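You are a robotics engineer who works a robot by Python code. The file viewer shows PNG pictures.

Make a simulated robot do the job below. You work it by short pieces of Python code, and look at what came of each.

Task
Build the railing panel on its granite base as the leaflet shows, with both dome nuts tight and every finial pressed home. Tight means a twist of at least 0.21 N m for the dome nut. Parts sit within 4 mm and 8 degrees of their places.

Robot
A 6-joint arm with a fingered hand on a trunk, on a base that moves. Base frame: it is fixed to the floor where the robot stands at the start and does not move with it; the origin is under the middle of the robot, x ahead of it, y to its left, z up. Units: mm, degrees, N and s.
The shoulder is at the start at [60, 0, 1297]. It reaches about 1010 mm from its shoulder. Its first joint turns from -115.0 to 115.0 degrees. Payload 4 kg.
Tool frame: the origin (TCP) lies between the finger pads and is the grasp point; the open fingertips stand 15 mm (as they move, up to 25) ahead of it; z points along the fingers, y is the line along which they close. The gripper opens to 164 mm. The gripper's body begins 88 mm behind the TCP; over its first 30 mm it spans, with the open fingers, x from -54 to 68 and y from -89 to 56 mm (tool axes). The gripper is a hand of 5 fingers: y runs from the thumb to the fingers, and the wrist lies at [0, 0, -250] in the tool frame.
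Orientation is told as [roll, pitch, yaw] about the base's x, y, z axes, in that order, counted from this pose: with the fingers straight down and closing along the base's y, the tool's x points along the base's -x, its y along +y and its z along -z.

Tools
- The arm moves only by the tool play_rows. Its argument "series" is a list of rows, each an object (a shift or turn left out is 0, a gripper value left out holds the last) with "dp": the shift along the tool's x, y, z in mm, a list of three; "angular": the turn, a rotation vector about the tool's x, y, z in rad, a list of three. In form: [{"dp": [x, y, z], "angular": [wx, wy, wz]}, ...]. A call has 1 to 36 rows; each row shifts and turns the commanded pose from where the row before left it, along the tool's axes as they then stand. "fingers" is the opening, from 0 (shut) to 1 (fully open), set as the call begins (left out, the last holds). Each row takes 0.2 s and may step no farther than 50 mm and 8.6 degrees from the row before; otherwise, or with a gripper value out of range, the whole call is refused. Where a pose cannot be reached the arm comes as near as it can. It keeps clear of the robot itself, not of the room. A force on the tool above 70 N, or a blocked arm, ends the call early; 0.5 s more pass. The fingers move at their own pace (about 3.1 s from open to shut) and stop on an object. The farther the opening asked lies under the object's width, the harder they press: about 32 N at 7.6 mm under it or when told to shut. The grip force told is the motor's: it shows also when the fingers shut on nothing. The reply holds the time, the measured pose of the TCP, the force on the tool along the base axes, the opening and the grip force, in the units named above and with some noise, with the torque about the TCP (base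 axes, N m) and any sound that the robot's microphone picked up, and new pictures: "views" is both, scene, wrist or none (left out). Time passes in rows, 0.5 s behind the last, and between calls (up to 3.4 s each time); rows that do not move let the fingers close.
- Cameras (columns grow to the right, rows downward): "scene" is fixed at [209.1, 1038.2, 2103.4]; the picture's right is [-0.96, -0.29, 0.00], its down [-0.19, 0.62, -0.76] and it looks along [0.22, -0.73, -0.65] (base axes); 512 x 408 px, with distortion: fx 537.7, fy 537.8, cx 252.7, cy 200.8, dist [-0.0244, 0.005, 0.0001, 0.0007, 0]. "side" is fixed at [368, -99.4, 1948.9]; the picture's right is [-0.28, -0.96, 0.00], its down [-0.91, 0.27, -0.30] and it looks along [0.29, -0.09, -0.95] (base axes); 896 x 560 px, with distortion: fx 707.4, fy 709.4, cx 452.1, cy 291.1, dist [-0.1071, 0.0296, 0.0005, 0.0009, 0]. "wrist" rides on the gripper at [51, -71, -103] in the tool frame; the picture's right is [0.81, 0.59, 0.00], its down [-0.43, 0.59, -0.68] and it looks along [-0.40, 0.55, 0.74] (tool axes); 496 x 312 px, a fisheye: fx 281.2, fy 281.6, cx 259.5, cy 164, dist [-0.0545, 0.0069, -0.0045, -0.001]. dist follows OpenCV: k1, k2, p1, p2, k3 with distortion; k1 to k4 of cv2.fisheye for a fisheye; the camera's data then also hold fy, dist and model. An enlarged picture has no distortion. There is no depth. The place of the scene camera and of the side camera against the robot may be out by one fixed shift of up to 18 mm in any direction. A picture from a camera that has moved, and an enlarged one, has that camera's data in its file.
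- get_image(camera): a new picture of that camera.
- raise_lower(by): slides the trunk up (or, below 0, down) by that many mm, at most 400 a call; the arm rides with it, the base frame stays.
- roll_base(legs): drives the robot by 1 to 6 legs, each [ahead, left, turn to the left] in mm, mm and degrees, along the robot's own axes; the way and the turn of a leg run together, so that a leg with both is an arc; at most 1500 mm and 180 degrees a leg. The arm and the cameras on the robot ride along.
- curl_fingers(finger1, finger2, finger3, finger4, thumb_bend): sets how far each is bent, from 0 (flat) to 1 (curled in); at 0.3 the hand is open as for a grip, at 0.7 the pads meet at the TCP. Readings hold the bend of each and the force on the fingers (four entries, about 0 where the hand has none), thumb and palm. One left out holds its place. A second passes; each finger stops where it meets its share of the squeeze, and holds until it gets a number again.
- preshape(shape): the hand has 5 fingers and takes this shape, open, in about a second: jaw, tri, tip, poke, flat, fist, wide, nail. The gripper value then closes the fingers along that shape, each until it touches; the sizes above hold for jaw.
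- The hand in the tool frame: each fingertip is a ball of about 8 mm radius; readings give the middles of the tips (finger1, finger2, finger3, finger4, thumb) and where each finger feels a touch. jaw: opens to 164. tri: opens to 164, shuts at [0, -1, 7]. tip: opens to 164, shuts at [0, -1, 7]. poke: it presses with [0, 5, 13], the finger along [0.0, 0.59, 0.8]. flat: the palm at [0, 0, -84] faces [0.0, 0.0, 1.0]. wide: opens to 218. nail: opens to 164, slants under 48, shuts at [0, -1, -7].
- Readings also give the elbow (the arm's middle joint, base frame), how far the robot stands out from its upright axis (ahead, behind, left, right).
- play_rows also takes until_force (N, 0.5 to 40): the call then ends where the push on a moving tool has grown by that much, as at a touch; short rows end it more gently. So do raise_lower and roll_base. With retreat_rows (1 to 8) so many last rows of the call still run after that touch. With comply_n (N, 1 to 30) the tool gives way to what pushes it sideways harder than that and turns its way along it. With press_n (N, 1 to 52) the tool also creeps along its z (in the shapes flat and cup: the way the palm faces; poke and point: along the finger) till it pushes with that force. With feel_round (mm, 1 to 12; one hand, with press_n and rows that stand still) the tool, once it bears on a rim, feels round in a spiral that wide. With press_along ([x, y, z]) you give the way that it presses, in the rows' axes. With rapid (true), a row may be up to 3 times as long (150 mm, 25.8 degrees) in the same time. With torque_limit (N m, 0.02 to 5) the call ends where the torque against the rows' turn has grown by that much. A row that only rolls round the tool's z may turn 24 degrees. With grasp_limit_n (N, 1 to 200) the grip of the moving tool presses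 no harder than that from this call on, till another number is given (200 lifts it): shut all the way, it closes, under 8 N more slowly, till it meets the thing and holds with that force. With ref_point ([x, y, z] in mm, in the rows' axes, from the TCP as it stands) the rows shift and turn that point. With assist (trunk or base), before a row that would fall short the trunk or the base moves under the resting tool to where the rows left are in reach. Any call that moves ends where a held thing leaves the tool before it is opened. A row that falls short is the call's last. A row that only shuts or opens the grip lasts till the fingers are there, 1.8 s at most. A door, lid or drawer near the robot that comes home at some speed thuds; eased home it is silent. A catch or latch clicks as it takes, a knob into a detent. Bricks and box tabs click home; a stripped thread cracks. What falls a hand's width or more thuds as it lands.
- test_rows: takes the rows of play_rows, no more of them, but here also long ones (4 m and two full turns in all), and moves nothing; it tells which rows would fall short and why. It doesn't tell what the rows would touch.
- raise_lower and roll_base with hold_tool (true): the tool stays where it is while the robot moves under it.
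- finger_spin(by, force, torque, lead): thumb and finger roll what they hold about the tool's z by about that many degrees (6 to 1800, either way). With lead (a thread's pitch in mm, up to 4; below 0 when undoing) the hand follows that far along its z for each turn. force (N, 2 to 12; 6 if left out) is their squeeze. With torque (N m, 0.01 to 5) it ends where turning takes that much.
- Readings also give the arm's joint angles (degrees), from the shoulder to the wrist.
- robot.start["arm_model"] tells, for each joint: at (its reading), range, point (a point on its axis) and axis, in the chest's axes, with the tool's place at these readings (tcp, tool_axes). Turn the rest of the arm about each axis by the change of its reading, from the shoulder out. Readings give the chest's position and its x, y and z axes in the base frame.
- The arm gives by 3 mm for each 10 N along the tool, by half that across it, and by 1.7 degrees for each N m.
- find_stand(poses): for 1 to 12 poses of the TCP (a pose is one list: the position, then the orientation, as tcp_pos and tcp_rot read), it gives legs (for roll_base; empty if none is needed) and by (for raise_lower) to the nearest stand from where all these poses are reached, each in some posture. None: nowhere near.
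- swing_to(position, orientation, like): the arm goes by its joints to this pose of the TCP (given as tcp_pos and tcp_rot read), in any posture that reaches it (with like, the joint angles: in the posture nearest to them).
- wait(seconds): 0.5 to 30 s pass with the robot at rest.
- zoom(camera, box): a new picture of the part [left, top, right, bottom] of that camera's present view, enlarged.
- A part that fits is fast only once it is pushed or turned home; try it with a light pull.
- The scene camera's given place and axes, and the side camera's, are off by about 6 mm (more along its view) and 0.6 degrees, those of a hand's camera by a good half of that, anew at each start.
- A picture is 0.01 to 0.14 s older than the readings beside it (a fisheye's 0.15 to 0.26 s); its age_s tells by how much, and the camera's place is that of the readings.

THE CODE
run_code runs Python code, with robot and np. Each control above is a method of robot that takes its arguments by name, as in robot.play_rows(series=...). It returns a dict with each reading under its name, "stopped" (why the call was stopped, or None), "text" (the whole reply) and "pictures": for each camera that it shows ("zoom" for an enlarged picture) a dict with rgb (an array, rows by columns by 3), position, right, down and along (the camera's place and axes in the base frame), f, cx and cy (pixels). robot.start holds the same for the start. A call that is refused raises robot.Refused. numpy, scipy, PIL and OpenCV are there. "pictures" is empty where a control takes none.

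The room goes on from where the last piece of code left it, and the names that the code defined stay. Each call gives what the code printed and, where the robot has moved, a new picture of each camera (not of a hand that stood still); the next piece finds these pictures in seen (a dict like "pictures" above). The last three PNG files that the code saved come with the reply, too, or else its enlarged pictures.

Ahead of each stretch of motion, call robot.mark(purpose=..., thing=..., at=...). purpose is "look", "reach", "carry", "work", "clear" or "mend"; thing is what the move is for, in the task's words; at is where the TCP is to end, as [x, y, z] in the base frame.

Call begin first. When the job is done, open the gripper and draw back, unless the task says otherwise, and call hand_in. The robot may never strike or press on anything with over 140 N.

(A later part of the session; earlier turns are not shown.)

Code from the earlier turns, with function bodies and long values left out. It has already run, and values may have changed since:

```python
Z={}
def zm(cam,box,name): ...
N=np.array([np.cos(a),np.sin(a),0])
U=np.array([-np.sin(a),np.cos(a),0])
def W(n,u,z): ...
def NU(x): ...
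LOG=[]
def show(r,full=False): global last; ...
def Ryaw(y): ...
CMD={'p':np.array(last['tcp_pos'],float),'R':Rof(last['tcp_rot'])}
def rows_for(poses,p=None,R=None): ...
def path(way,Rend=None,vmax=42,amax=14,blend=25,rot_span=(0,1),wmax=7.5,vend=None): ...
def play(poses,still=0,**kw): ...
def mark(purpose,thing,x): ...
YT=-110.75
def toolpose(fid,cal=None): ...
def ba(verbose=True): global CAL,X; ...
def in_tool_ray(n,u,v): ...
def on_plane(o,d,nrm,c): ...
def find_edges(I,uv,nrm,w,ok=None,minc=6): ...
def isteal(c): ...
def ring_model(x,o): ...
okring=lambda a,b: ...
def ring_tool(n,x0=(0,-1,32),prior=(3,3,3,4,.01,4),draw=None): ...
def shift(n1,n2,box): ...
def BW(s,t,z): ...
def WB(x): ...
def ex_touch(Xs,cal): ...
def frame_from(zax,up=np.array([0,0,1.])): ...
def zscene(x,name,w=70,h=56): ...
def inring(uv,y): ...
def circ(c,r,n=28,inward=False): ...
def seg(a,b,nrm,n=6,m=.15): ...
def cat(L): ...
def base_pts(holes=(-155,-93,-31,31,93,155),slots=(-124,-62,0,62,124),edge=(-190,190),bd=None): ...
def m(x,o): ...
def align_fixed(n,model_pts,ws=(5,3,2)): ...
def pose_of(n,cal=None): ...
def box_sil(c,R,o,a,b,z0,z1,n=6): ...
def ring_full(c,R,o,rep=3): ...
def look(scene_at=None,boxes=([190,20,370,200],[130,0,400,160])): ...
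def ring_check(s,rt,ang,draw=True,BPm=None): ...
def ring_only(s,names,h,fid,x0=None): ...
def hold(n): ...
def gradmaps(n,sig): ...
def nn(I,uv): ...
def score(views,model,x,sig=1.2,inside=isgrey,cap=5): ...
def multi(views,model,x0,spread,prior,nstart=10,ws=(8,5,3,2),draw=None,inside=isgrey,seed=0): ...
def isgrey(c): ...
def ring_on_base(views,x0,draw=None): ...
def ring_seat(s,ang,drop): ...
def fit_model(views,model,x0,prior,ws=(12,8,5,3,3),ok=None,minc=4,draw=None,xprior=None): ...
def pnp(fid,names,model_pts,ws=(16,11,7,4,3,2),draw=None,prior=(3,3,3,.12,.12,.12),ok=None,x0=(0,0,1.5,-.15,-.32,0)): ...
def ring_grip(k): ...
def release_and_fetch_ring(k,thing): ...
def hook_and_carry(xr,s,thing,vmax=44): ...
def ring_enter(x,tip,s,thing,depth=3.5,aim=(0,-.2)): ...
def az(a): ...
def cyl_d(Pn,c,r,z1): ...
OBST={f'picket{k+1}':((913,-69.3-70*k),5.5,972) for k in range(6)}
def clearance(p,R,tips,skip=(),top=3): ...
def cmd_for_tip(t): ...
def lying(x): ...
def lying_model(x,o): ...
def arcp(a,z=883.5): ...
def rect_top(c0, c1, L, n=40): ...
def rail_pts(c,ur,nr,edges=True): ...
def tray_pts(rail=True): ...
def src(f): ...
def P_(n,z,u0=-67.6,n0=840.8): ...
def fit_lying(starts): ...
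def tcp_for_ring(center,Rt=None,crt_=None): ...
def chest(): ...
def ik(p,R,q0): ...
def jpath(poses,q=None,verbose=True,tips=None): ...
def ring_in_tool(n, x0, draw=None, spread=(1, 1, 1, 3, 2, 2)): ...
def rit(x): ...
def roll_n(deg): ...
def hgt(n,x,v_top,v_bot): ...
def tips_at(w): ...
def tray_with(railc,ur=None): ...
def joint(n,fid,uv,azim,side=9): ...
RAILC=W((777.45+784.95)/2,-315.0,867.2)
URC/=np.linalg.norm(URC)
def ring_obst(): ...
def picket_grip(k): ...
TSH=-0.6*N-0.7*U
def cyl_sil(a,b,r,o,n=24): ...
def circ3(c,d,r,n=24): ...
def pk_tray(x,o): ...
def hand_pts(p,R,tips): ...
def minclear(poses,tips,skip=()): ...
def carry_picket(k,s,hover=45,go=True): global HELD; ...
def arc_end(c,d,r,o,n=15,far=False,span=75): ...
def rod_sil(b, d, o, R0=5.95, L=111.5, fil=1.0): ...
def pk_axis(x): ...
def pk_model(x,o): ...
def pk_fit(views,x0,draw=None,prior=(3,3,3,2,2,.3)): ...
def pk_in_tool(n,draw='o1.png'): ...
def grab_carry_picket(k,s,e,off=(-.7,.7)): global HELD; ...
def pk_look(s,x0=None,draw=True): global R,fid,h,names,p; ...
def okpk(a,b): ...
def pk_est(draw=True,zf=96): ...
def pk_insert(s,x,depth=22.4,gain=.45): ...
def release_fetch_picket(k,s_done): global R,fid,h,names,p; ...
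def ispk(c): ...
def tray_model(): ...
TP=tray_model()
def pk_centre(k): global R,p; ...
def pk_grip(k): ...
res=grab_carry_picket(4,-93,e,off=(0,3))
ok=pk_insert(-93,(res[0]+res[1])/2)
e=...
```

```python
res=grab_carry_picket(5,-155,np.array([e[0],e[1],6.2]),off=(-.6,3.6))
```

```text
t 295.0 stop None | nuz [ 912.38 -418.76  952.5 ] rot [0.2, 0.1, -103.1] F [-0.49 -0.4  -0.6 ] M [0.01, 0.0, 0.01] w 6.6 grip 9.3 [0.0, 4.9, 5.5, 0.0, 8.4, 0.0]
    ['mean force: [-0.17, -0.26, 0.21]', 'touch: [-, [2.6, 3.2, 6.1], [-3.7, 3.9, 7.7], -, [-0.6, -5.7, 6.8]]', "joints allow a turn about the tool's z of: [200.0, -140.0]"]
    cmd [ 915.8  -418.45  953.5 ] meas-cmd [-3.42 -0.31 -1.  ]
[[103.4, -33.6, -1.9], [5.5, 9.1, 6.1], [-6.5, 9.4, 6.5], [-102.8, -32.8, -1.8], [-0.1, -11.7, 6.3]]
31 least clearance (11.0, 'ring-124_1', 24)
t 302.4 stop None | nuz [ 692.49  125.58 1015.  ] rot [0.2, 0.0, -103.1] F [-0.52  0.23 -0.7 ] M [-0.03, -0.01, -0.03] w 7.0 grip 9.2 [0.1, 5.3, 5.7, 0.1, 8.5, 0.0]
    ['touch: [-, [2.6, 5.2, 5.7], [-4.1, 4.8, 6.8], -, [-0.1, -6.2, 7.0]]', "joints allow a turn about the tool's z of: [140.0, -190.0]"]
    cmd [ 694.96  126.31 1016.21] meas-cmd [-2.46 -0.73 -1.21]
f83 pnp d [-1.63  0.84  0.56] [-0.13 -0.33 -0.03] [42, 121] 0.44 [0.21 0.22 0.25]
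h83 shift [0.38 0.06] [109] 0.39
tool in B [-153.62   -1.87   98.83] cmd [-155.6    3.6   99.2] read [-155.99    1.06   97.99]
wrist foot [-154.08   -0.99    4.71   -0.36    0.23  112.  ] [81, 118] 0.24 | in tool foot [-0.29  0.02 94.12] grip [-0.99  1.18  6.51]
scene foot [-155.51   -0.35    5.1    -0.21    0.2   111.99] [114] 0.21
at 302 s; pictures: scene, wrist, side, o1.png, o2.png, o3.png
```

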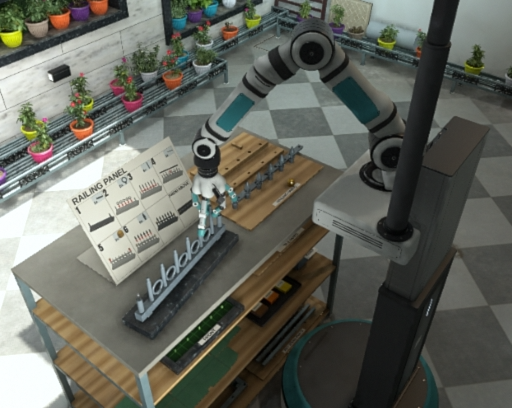

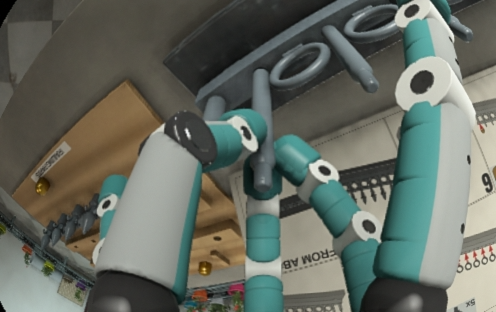

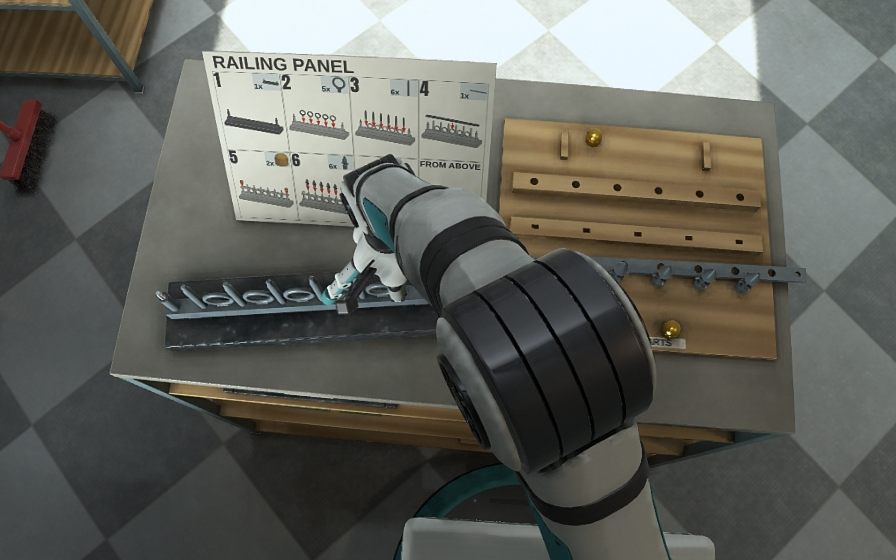

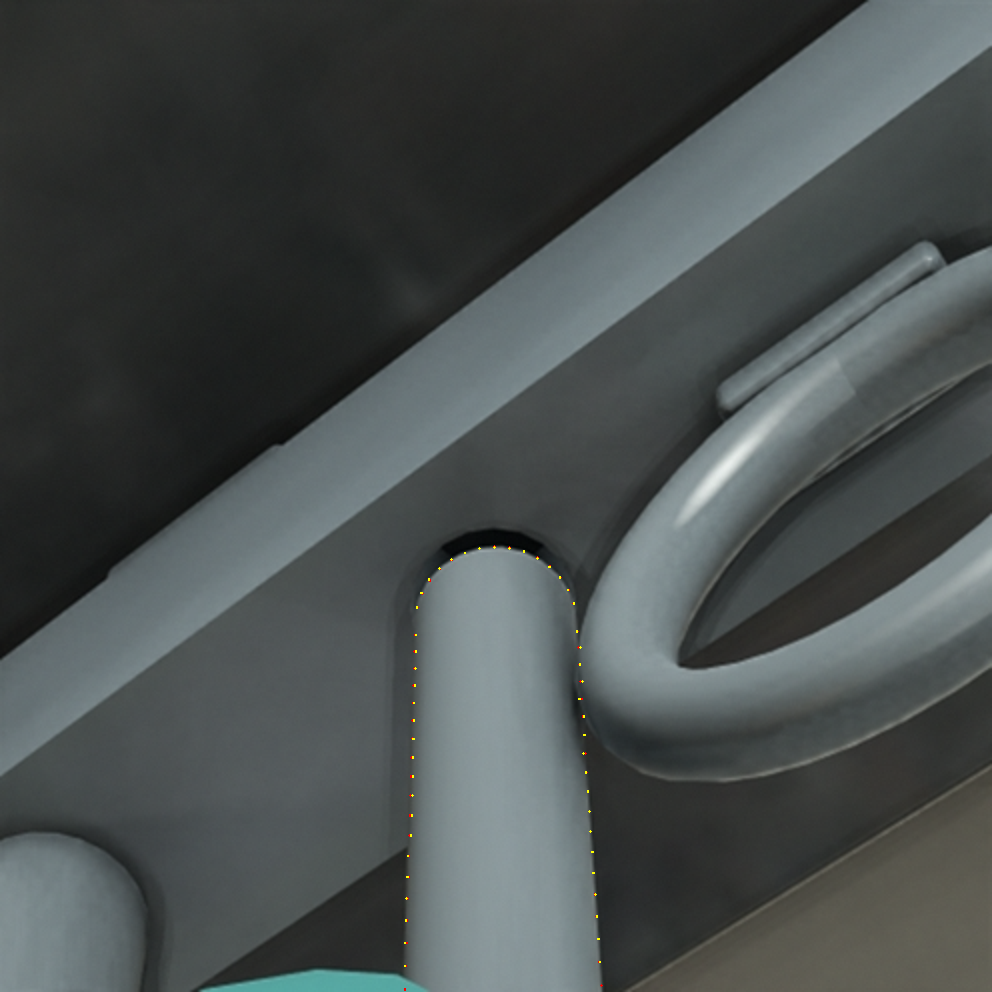

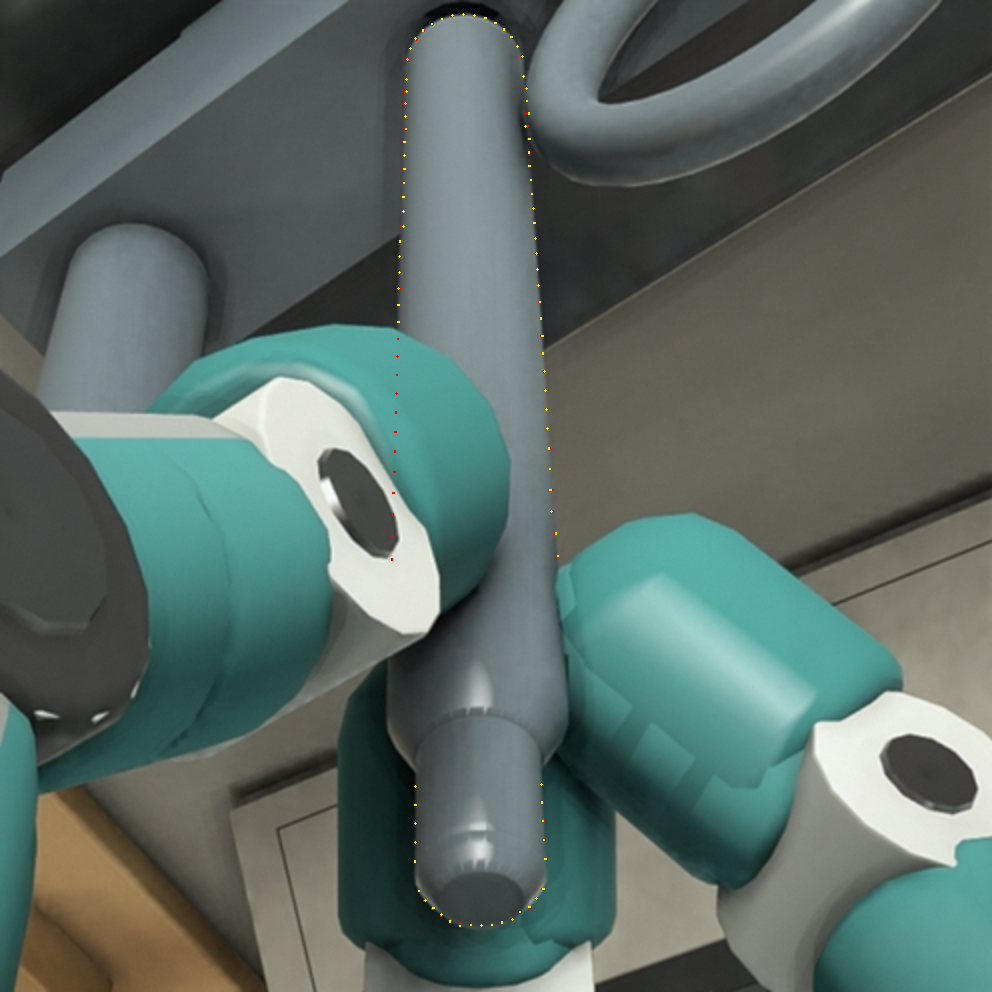

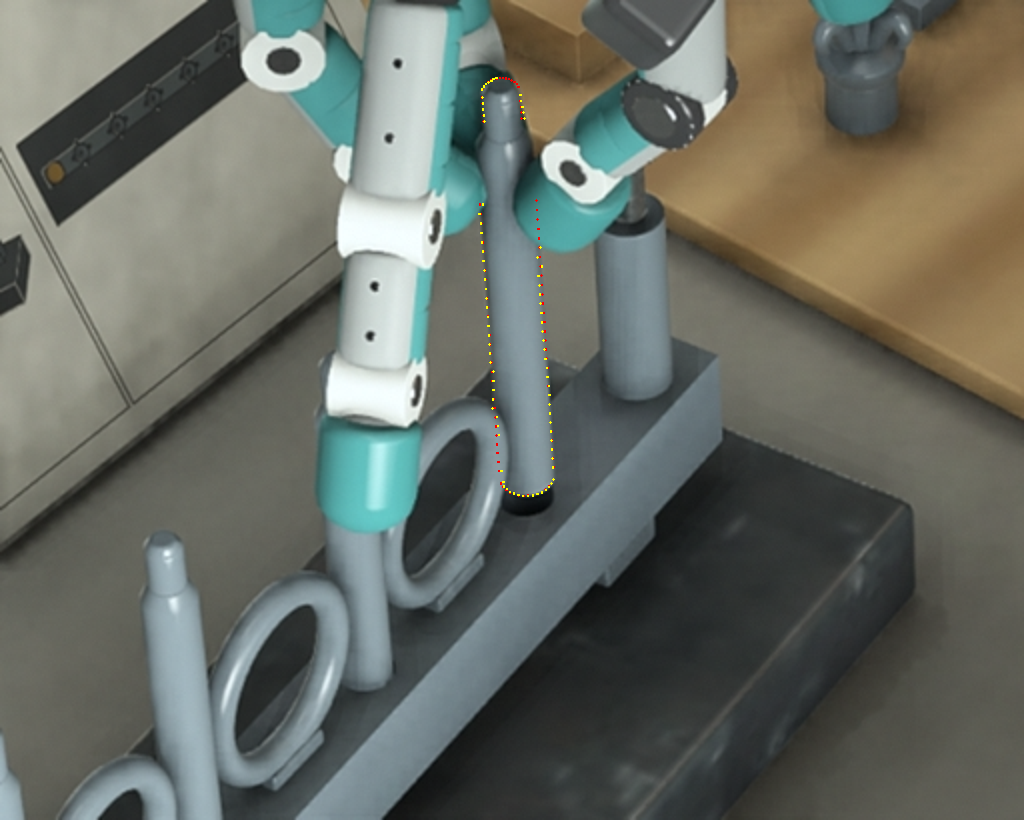

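```python
ok=pk_insert(-155,(res[0]+res[1])/2); print(ok)
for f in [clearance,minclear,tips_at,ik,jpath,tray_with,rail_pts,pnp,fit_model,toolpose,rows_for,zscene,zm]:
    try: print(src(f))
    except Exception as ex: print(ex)
print(OBST)
```

```text
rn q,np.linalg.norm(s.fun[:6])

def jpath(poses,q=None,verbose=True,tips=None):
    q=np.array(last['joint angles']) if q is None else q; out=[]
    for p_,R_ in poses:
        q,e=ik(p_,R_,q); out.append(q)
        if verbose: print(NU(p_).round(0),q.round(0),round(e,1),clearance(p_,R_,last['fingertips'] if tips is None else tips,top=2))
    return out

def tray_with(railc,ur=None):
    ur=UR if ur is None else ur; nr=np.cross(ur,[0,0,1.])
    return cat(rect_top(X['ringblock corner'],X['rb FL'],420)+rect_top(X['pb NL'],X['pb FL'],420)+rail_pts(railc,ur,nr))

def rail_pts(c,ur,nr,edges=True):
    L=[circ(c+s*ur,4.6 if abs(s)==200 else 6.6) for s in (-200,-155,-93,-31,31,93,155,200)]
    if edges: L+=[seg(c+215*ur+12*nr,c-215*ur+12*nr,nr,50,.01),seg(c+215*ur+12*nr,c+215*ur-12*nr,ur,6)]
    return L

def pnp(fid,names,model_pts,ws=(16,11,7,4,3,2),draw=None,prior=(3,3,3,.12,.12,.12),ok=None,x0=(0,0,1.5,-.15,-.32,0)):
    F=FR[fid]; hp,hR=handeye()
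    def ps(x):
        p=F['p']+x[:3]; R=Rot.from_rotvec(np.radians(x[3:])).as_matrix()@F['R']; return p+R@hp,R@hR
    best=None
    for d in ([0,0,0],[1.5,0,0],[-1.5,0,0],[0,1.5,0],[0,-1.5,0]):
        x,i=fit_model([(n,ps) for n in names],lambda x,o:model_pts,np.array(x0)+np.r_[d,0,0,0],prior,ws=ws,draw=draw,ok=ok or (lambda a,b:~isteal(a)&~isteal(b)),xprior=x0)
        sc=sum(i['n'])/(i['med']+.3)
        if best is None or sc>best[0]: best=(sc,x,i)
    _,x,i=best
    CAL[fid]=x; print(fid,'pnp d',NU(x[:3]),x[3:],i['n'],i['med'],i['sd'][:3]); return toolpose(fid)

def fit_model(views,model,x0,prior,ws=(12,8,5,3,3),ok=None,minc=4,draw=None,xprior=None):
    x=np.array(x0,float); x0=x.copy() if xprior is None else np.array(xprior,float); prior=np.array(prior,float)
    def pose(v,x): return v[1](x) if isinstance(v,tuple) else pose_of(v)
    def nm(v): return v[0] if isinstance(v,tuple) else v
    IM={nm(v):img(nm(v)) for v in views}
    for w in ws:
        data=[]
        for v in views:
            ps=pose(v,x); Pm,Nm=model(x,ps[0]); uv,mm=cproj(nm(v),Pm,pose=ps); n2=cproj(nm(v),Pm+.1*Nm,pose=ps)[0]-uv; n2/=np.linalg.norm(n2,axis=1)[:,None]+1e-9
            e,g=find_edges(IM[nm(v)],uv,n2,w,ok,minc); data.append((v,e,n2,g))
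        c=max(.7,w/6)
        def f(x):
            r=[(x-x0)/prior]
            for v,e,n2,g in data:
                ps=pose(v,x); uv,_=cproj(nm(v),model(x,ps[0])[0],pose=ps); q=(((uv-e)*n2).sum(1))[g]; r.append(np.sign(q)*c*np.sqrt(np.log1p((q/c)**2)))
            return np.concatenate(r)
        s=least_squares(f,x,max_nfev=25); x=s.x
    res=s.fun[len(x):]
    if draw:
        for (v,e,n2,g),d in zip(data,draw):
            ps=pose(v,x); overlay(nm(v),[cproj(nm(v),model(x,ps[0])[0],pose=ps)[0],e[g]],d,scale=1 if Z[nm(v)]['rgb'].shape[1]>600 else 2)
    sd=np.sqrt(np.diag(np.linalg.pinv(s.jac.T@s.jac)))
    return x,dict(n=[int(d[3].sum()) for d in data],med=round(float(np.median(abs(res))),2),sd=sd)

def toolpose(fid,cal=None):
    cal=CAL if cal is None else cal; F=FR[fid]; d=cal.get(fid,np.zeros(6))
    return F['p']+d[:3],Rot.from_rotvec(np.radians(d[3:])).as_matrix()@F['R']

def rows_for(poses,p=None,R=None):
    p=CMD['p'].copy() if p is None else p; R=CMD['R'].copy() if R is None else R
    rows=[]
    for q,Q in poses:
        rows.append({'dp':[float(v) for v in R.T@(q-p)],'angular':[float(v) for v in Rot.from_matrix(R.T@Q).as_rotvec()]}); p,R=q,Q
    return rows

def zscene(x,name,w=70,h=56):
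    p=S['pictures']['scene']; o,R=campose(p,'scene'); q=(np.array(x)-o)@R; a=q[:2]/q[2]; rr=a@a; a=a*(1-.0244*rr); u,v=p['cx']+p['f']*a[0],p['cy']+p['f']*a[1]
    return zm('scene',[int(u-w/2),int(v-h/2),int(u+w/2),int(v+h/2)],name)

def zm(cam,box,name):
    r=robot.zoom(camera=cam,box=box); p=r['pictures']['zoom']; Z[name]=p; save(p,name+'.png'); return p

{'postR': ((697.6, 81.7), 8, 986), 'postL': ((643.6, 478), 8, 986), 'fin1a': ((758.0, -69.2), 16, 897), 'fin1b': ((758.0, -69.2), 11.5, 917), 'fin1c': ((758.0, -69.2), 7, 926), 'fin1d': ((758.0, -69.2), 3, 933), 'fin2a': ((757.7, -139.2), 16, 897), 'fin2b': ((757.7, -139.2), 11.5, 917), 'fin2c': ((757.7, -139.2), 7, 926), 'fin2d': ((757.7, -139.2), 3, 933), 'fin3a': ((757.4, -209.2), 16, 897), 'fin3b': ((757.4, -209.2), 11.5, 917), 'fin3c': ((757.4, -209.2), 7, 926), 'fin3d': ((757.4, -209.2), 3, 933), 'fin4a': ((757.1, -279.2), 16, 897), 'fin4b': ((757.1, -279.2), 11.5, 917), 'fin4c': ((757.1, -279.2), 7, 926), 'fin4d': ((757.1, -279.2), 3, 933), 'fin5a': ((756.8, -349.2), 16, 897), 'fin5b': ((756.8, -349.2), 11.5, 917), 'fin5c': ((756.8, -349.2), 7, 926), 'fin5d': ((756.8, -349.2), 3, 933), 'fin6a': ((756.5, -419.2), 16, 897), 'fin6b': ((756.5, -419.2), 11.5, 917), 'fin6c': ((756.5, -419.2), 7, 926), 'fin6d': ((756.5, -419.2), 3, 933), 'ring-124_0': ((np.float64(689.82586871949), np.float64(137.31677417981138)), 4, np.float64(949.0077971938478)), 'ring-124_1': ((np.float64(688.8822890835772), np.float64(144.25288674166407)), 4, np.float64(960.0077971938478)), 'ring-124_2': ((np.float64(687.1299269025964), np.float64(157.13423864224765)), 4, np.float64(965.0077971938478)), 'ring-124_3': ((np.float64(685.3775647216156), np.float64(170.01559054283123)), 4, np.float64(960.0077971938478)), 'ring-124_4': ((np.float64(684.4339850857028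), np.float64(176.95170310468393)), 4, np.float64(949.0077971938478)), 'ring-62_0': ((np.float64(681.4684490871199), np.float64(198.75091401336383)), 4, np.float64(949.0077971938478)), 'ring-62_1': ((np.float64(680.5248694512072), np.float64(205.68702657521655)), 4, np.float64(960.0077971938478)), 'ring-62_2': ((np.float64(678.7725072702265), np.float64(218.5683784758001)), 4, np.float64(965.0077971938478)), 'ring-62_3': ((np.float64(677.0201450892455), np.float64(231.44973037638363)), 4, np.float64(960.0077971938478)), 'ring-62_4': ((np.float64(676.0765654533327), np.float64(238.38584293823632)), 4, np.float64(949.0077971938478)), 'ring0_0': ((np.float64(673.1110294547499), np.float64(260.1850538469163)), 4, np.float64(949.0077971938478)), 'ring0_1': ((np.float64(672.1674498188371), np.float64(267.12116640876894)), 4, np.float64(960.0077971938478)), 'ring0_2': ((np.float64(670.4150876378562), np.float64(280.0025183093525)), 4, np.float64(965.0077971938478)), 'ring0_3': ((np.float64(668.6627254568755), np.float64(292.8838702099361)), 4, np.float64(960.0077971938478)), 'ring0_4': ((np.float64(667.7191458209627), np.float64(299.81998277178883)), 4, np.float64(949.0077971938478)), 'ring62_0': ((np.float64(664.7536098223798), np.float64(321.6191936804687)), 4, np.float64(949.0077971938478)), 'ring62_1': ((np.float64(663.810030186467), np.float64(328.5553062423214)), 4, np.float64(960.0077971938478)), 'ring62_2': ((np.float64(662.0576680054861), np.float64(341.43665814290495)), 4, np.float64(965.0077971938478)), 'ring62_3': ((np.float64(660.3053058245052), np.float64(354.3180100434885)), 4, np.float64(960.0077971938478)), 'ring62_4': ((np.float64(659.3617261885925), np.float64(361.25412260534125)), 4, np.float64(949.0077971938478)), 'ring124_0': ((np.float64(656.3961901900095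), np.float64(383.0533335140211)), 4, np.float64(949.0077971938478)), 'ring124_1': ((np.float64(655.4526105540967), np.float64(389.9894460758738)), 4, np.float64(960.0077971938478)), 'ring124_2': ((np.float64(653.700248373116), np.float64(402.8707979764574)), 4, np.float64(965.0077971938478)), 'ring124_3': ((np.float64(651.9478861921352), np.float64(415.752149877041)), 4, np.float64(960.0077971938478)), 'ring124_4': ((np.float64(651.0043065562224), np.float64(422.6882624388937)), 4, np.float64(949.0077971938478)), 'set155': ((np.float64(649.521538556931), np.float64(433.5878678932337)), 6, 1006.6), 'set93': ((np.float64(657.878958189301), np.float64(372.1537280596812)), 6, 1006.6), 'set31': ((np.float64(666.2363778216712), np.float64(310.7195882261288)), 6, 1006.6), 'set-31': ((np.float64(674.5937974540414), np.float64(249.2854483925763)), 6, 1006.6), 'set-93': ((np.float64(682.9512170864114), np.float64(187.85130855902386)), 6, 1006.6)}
at 304 s; pictures: scene, wrist, side
```

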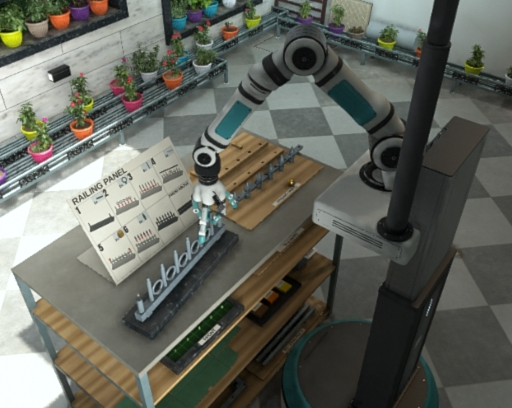

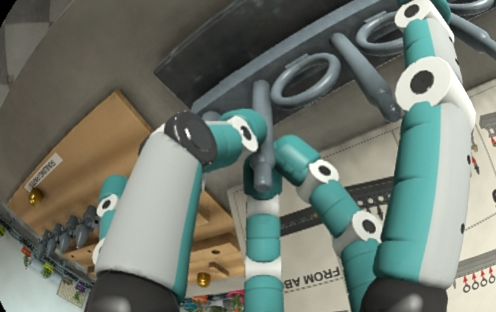

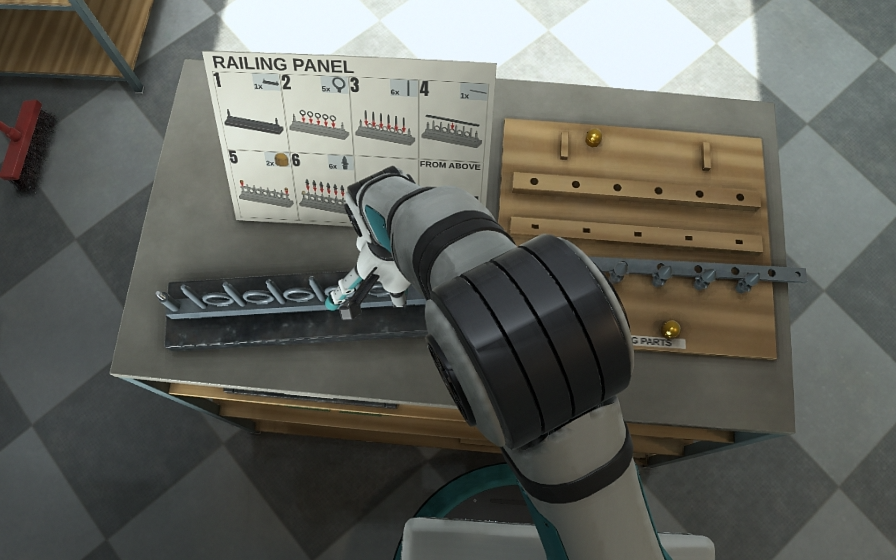

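```python
print(ok); print(last['text']); 
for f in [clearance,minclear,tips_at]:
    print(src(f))
print(NU(RAILC),URC@N,URC@U)
```

```text
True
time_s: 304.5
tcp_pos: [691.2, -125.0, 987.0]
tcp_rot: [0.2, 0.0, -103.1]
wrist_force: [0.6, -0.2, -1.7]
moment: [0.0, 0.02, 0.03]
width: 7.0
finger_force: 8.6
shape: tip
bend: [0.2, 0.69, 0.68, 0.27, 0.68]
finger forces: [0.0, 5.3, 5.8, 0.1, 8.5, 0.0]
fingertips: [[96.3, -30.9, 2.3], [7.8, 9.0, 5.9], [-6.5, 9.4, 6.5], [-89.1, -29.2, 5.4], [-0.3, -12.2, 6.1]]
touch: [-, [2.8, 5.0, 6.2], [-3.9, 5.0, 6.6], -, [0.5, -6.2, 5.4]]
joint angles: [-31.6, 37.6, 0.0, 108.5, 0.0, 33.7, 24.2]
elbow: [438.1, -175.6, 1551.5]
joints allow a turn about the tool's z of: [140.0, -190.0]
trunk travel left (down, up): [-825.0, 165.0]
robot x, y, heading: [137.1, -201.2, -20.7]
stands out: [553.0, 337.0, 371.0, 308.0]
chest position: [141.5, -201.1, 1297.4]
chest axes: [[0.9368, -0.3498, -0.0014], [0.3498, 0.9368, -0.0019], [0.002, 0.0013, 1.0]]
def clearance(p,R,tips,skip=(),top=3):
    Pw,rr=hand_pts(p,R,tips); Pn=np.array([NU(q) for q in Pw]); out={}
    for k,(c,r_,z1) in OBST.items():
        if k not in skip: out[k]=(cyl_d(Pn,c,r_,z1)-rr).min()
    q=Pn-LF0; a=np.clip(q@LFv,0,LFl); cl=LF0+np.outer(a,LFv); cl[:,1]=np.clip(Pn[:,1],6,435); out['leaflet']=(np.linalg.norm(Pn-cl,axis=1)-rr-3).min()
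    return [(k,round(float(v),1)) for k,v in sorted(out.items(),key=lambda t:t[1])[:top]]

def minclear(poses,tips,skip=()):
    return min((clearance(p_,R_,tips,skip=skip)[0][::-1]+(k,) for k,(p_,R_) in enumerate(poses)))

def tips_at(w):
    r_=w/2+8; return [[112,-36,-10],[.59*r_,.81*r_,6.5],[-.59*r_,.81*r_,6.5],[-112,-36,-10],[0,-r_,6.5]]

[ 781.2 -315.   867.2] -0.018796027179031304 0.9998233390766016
at 304 s; pictures: none, as the robot has not moved
```

```python
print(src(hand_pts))
seenk=set()
for i,l in enumerate(LOG):
    if 'bend' not in l: continue
    key=(l.get('shape'),tuple(np.round(l['bend'],2)))
    if key in seenk: continue
    seenk.add(key)
    if l['time_s']<200:
        print(l['time_s'],l.get('shape'),l['bend'],'w',l['width'],'F',l['finger forces'][:5],np.round(l['fingertips'],0).astype(int).tolist())
```

```text
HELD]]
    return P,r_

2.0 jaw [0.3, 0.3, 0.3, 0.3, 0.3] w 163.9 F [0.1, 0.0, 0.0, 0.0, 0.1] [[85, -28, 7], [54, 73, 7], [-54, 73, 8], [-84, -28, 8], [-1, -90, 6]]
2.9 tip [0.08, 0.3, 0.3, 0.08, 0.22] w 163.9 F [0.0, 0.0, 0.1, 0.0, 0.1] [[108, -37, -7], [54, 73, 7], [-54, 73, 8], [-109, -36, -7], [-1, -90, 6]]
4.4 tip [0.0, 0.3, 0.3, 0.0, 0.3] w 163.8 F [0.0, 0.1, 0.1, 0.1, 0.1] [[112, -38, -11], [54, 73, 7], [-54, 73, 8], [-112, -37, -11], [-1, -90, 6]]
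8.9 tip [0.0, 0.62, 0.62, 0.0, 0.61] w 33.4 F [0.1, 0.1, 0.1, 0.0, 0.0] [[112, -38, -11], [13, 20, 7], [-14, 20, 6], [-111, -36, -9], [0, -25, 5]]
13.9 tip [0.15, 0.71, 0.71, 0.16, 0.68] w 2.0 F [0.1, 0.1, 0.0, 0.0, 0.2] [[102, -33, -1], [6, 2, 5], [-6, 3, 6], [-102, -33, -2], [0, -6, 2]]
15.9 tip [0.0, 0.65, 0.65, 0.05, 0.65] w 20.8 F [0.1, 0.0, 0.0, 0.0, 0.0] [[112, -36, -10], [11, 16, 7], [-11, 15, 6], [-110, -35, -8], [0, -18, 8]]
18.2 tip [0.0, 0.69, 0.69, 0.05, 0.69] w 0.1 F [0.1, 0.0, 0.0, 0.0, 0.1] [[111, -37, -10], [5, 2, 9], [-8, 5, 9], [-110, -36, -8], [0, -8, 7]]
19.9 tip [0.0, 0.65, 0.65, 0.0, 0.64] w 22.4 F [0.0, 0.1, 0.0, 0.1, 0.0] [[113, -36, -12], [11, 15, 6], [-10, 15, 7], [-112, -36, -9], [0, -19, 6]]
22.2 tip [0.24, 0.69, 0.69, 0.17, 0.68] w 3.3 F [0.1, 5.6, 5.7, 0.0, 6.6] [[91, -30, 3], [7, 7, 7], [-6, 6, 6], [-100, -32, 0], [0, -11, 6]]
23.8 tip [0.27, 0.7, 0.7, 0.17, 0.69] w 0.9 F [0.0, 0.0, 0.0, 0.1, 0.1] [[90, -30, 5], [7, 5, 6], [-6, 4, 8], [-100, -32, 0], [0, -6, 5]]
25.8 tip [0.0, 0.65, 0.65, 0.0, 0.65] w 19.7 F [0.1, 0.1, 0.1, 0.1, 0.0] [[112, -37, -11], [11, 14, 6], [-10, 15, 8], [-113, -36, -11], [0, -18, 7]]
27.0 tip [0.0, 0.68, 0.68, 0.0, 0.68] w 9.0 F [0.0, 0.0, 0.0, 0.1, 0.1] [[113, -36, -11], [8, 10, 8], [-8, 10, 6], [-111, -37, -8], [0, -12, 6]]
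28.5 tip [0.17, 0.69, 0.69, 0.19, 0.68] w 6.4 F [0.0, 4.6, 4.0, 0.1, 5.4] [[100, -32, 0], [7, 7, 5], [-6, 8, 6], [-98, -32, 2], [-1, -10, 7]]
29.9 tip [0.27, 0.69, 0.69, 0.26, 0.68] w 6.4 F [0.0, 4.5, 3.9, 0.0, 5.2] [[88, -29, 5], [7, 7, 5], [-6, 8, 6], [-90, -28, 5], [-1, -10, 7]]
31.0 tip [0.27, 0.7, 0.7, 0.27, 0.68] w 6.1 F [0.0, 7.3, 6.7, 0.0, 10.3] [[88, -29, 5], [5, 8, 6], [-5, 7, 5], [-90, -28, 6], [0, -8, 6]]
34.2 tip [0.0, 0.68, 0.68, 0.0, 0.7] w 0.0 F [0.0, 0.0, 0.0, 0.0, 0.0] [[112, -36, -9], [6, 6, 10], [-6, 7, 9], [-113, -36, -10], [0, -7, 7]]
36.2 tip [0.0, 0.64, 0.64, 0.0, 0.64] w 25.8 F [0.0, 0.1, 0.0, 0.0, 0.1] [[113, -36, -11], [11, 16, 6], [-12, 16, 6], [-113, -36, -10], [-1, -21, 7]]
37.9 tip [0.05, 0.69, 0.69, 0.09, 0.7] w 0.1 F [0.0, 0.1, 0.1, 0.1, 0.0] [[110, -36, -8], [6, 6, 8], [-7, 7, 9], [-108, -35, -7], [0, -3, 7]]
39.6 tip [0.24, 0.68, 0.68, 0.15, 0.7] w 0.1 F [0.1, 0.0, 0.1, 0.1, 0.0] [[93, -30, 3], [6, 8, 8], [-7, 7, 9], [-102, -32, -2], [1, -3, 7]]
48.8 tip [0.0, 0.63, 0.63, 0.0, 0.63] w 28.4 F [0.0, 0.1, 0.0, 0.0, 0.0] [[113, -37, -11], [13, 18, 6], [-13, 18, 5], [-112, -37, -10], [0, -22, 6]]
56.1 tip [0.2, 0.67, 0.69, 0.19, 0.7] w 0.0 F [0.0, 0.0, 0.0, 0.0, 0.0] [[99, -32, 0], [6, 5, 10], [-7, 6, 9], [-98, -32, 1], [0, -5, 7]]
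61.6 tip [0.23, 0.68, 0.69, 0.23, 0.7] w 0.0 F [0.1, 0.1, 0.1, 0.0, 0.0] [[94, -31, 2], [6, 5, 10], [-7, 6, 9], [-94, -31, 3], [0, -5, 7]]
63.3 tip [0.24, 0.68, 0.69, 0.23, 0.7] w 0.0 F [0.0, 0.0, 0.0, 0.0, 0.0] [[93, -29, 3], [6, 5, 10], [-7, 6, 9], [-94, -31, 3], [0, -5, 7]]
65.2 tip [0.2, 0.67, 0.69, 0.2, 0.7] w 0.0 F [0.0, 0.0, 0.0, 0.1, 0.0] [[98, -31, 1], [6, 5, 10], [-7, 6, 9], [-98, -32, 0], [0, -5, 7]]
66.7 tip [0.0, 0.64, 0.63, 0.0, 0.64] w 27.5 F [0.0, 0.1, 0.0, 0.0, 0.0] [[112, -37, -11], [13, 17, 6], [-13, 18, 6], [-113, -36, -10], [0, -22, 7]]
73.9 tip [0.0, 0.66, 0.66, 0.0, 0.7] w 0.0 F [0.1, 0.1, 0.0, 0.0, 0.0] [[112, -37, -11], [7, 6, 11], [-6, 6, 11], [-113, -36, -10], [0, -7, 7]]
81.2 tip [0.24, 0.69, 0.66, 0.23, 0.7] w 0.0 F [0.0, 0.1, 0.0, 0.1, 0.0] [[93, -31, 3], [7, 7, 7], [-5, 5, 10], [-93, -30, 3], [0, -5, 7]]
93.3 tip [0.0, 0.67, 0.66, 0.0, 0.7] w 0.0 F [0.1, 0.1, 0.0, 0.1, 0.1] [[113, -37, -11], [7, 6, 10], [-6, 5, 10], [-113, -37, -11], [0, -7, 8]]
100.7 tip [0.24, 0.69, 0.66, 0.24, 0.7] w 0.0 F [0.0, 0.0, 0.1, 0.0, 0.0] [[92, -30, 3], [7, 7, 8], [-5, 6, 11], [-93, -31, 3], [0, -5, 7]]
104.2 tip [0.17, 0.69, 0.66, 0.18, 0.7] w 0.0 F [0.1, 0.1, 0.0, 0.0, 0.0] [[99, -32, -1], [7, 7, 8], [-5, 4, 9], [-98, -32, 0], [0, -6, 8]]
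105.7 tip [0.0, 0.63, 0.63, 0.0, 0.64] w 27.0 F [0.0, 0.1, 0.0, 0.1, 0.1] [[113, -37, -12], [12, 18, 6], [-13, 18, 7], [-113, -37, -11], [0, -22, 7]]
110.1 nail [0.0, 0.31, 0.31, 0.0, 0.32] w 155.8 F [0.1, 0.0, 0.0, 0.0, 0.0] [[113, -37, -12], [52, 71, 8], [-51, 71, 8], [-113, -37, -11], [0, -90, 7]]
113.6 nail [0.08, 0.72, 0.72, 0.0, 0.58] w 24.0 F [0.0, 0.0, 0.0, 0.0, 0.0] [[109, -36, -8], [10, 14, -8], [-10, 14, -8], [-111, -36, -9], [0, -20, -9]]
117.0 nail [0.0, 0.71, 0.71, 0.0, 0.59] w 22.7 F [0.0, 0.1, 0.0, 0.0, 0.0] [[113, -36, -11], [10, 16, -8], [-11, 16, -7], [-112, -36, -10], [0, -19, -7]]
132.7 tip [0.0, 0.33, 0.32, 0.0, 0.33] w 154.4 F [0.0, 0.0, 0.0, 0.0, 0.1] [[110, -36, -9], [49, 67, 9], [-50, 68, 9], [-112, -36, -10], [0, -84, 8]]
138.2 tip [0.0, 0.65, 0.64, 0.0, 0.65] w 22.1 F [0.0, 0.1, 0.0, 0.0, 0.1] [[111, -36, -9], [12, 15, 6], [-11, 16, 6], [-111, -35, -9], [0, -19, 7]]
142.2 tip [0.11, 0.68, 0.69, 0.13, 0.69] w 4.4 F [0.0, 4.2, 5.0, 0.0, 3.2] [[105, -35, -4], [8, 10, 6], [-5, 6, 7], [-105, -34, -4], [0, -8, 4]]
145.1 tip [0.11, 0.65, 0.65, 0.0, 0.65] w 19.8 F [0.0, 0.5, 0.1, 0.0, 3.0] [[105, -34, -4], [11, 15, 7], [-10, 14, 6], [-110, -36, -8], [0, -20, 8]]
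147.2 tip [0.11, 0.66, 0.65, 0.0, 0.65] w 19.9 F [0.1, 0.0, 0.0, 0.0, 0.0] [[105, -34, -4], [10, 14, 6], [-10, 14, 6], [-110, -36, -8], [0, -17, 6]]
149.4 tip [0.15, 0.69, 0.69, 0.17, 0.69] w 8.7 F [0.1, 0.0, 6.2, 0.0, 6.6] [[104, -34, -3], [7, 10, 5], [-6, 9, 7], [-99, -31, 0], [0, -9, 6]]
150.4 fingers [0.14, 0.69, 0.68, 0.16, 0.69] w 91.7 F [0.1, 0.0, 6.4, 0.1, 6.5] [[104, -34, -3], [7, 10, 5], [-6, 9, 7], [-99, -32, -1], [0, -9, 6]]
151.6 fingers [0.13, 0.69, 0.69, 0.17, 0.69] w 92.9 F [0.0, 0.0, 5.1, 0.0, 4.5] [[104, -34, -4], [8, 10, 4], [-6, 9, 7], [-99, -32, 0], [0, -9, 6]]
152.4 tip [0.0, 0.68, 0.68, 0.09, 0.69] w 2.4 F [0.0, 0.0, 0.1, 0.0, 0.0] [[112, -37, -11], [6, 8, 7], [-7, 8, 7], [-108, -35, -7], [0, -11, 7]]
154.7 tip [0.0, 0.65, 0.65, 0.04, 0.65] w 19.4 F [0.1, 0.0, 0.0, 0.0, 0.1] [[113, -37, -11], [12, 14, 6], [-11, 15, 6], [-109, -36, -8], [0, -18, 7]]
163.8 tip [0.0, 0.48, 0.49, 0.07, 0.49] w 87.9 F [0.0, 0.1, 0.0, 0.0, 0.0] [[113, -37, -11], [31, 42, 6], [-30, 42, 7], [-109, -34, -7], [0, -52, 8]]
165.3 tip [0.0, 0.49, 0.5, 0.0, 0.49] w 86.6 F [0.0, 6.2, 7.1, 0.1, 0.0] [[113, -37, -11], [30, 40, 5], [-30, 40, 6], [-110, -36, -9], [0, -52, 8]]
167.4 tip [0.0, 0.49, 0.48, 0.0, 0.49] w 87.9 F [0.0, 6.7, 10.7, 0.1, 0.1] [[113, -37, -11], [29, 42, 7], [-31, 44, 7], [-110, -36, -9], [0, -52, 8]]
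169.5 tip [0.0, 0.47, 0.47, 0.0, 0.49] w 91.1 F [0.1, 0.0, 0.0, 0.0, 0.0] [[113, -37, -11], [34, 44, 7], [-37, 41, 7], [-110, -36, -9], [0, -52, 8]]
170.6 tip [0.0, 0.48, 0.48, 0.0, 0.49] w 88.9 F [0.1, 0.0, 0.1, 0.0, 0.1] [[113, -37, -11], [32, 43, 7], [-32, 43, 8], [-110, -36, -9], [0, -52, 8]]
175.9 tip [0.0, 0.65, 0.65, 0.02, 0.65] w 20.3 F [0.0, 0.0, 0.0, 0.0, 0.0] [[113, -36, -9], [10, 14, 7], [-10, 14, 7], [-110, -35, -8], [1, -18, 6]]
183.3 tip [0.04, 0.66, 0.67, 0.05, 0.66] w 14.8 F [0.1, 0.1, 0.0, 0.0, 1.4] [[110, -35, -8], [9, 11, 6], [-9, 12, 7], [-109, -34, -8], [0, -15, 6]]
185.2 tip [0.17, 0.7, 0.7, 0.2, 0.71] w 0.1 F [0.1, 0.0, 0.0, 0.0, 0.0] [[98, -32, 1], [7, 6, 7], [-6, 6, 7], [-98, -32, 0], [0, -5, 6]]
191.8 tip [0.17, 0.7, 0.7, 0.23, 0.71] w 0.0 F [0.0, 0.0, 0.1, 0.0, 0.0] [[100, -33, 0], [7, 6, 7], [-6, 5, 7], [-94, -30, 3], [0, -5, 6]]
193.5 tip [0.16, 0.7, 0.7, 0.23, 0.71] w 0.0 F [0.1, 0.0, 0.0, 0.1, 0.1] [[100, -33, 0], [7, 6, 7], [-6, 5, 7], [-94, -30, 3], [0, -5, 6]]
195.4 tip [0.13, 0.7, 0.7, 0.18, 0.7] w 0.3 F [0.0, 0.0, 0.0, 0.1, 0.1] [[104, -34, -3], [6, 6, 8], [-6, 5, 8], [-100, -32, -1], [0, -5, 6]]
at 304 s; pictures: none, as the robot has not moved
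```

```python
q=NU(BW(-155,0,0)); OBST['set-155']=((q[0],q[1]),6,1006.6)
NRC=np.cross(URC,[0,0,1.]); print(NU(NRC+W(0,0,0)), Ryaw(YT)[:,0]@U, Ryaw(YT)[:,1]@N)
YR=YT+np.degrees(np.arctan2(-(URC@N),URC@U)); print(YR, Ryaw(YR)[:,0]@URC, Ryaw(YR)[:,1]@NRC)
def tips_r(r1,r2,rt):
    return [[r1*.951,-r1*.309,6.5],[.588*r2,.809*r2,6.5],[-.588*r2,.809*r2,6.5],[-r1*.951,-r1*.309,6.5],[0,-rt,6.5]]
for dn in (-14,-12,-10):
  for r1 in (62,66,70,74,80,90):
    r2=(20.3-dn+1)/.809; g=RAILC+dn*NRC; g[2]=874.5
    print(dn,r1,round(r2,1),min(clearance(g+[0,0,z],Ryaw(YR),tips_r(r1,r2,16),top=1)[0][::-1] for z in range(0,90,4)), min(clearance(g+[0,0,z]+min(z,16)*.5*NRC,Ryaw(YR),tips_r(r1,r2,10),top=1)[0][::-1] for z in range(0,90,4)))
print(NU(X['ringblock corner']),NU(X['rb FL']),TSH)
for s_ in (6,): pass
zm('side',[520,230,820,330],'sd_rail')
```

```text
[1.   0.02 0.  ] 0.9999965730559847 0.9999965730559847
-109.67300354921886 0.9999965730559847 0.9999965730559847
-14 62 43.6 (-0.8, 'fin4a') (-2.7, 'fin4a')
-14 66 43.6 (3.2, 'fin4a') (1.2, 'fin4a')
-14 70 43.6 (6.2, 'fin6a') (5.1, 'fin4a')
-14 74 43.6 (4.1, 'fin6a') (2.6, 'fin6a')
-14 80 43.6 (1.2, 'fin6a') (-1.3, 'fin6a')
-14 90 43.6 (-3.1, 'fin6a') (-7.5, 'fin6a')
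-12 62 41.2 (-1.5, 'fin4a') (-2.7, 'fin4a')
-12 66 41.2 (2.5, 'fin4a') (1.1, 'fin4a')
-12 70 41.2 (5.5, 'fin6a') (4.9, 'fin4a')
-12 74 41.2 (3.3, 'fin6a') (2.2, 'fin6a')
-12 80 41.2 (0.2, 'fin6a') (-1.9, 'fin6a')
-12 90 41.2 (-4.5, 'fin6a') (-8.3, 'fin6a')
-10 62 38.7 (-2.1, 'fin4a') (-2.7, 'fin4a')
-10 66 38.7 (1.9, 'fin4a') (1.1, 'fin4a')
-10 70 38.7 (4.9, 'fin6a') (4.8, 'fin6a')
-10 74 38.7 (2.7, 'fin6a') (2.0, 'fin6a')
-10 80 38.7 (-0.6, 'fin6a') (-2.3, 'fin6a')
-10 90 38.7 (-5.8, 'fin6a') (-8.9, 'fin6a')
[818.15 -34.42 875.18] [848.68 -34.45 875.17] [-0.81 -0.44 -0.  ]
at 304 s; pictures: sd_rail.png
```

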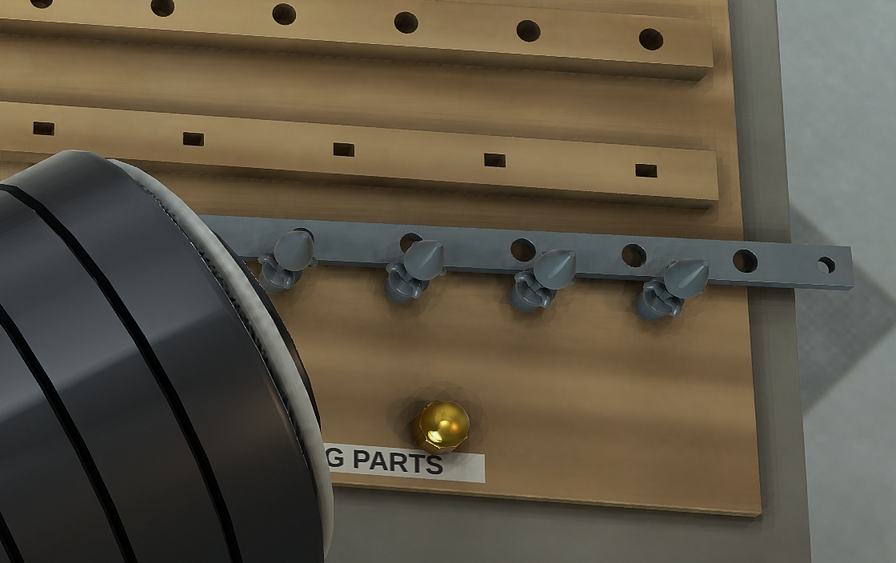

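```python
p0=CMD['p'].copy(); mark('clear','picket 6',p0+[0,0,45])
r=play(hold(1),fingers=0.175,grasp_limit_n=200)
OFFT=W(4.2,1.3,-0.8)
gR=RAILC-12*NRC; gR[2]=874.5
hov=gR+OFFT+[0,0,84]
mark('reach','top rail',gR)
ps=path([p0+[0,0,62],W(745,-130,1030),hov+[0,0,40],hov],Ryaw(YR),vmax=46,amax=12,vend=7,blend=[28,80,30],rot_span=(.15,.85))
mc=minclear(ps[1:],tips_at(68)); print(len(ps),mc)
if mc[0]>3:
    r=play(ps,still=1,fingers=0.42); print(r['fingertips'],r['bend'])
    fid,names,h=look(RAILC,boxes=([150,0,380,140],[60,0,496,272]))
```

```text
t 306.1 stop None | nuz [691.14 126.35 987.5 ] rot [0.2, 0.0, -103.1] F [-0.43  0.58  0.3 ] M [-0.03, 0.0, 0.02] w 27.2 grip 0.1 [0.1, 0.0, 0.1, 0.0, 0.1, 0.1]
    ['mean force: [-0.04, -0.16, -0.25]', "joints allow a turn about the tool's z of: [140.0, -190.0]"]
    cmd [695.47 126.52 988.3 ] meas-cmd [-4.33 -0.17 -0.8 ]
17 (22.5, 'set-155', 0)
t 310.5 stop None | nuz [ 768.53 -314.61  954.7 ] rot [0.3, 0.0, -109.8] F [ 0.44 -0.05  0.7 ] M [0.01, 0.04, 0.01] w 68.5 grip 0.1 [0.0, 0.0, 0.1, 0.1, 0.0, 0.0]
    ["joints allow a turn about the tool's z of: [190.0, -150.0]"]
    cmd [ 773.4  -313.93  957.7 ] meas-cmd [-4.87 -0.69 -3.  ]
[[113.1, -37.0, -10.3], [24.9, 34.1, 7.2], [-25.1, 34.5, 6.4], [-113.1, -37.4, -10.8], [0.4, -42.6, 6.9]] [0.0, 0.53, 0.53, 0.0, 0.53]
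at 311 s; pictures: scene, wrist, side, w84_0.png, w84_1.png, h84.png
```

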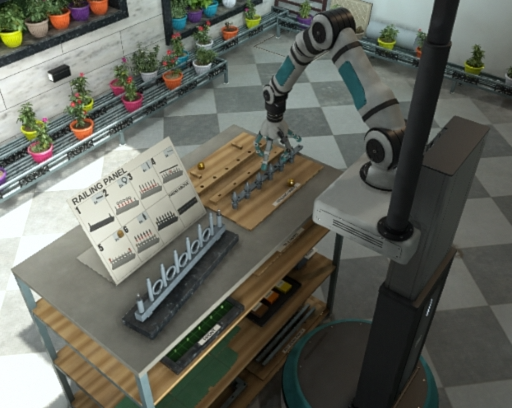

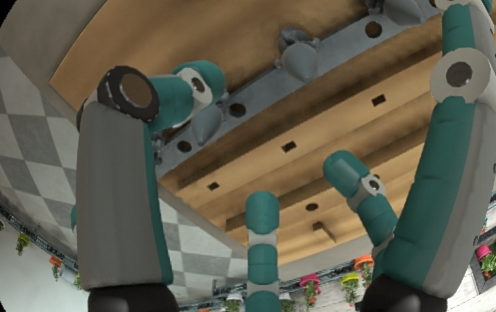

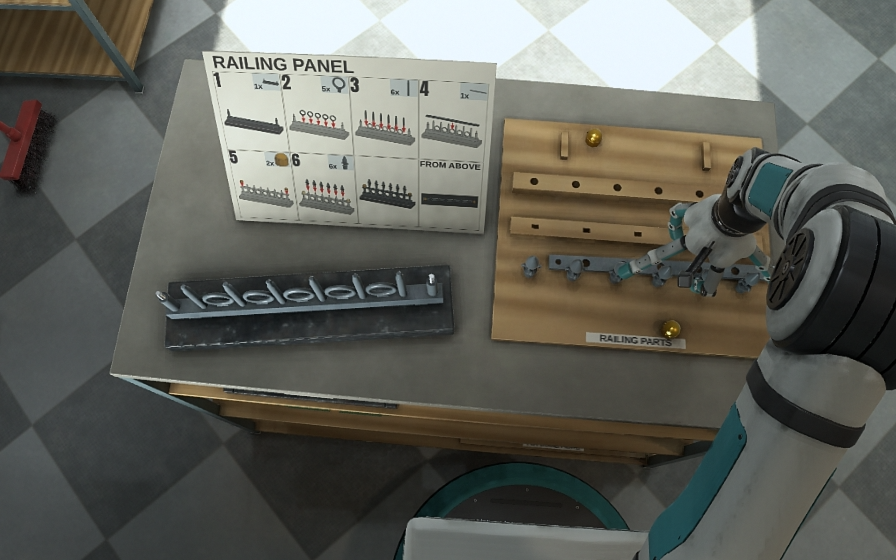

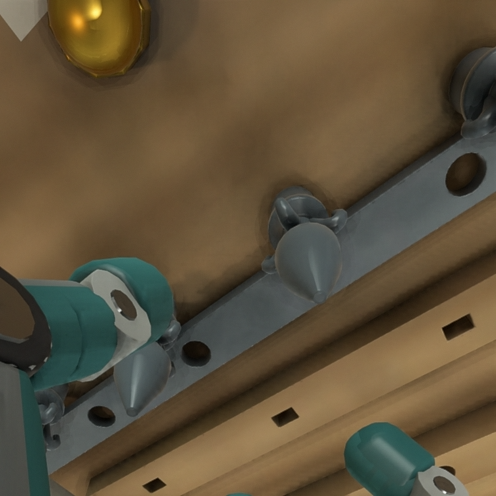

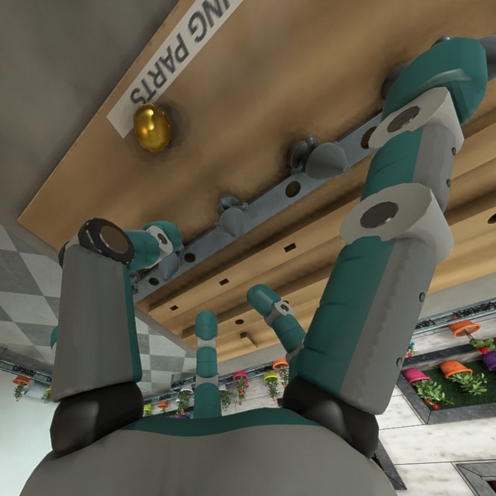

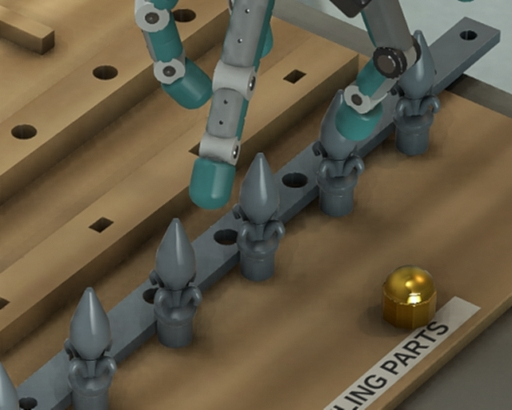

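```python
fid,names,h=look(RAILC,boxes=([215,20,345,150],[300,0,430,130],[130,80,260,210]))
print([Z[n]['rgb'].shape for n in names])
p,R=pnp(fid,names,TP,x0=(0,0,1.5,0,0,0),prior=(2,2,2,.2,.2,.2))
print('tool',NU(p),'cmd',NU(CMD['p']))
def rail_model(x,o):
    c=W(x[0],x[1],867.2); a=np.radians(x[2]); ur=np.cos(a)*U-np.sin(a)*N; return cat(rail_pts(c,ur,np.cross(ur,[0,0,1.])))
xr,i=fit_model(names,rail_model,[781.2,-315,1.08],[2,2,.3],ws=(10,6,4,2),ok=lambda a,b:~isteal(a)&~isteal(b),draw=['o1.png','o2.png','o3.png']); print(xr,i)
```

```text
[(496, 496, 3), (496, 496, 3), (496, 496, 3)]
f85 pnp d [-2.61 -0.45  4.59] [-0.03 -0.21  0.07] [11, 21, 18] 0.29 [0.56 0.76 0.73]
tool [ 765.62 -313.78  960.57] cmd [ 773.4  -313.93  957.7 ]
[ 780.22 -316.15    1.12] {'n': [46, 28, 71], 'med': 0.52, 'sd': array([0.04, 0.07, 0.03])}
at 311 s; pictures: o1.png, o2.png, o3.png
```

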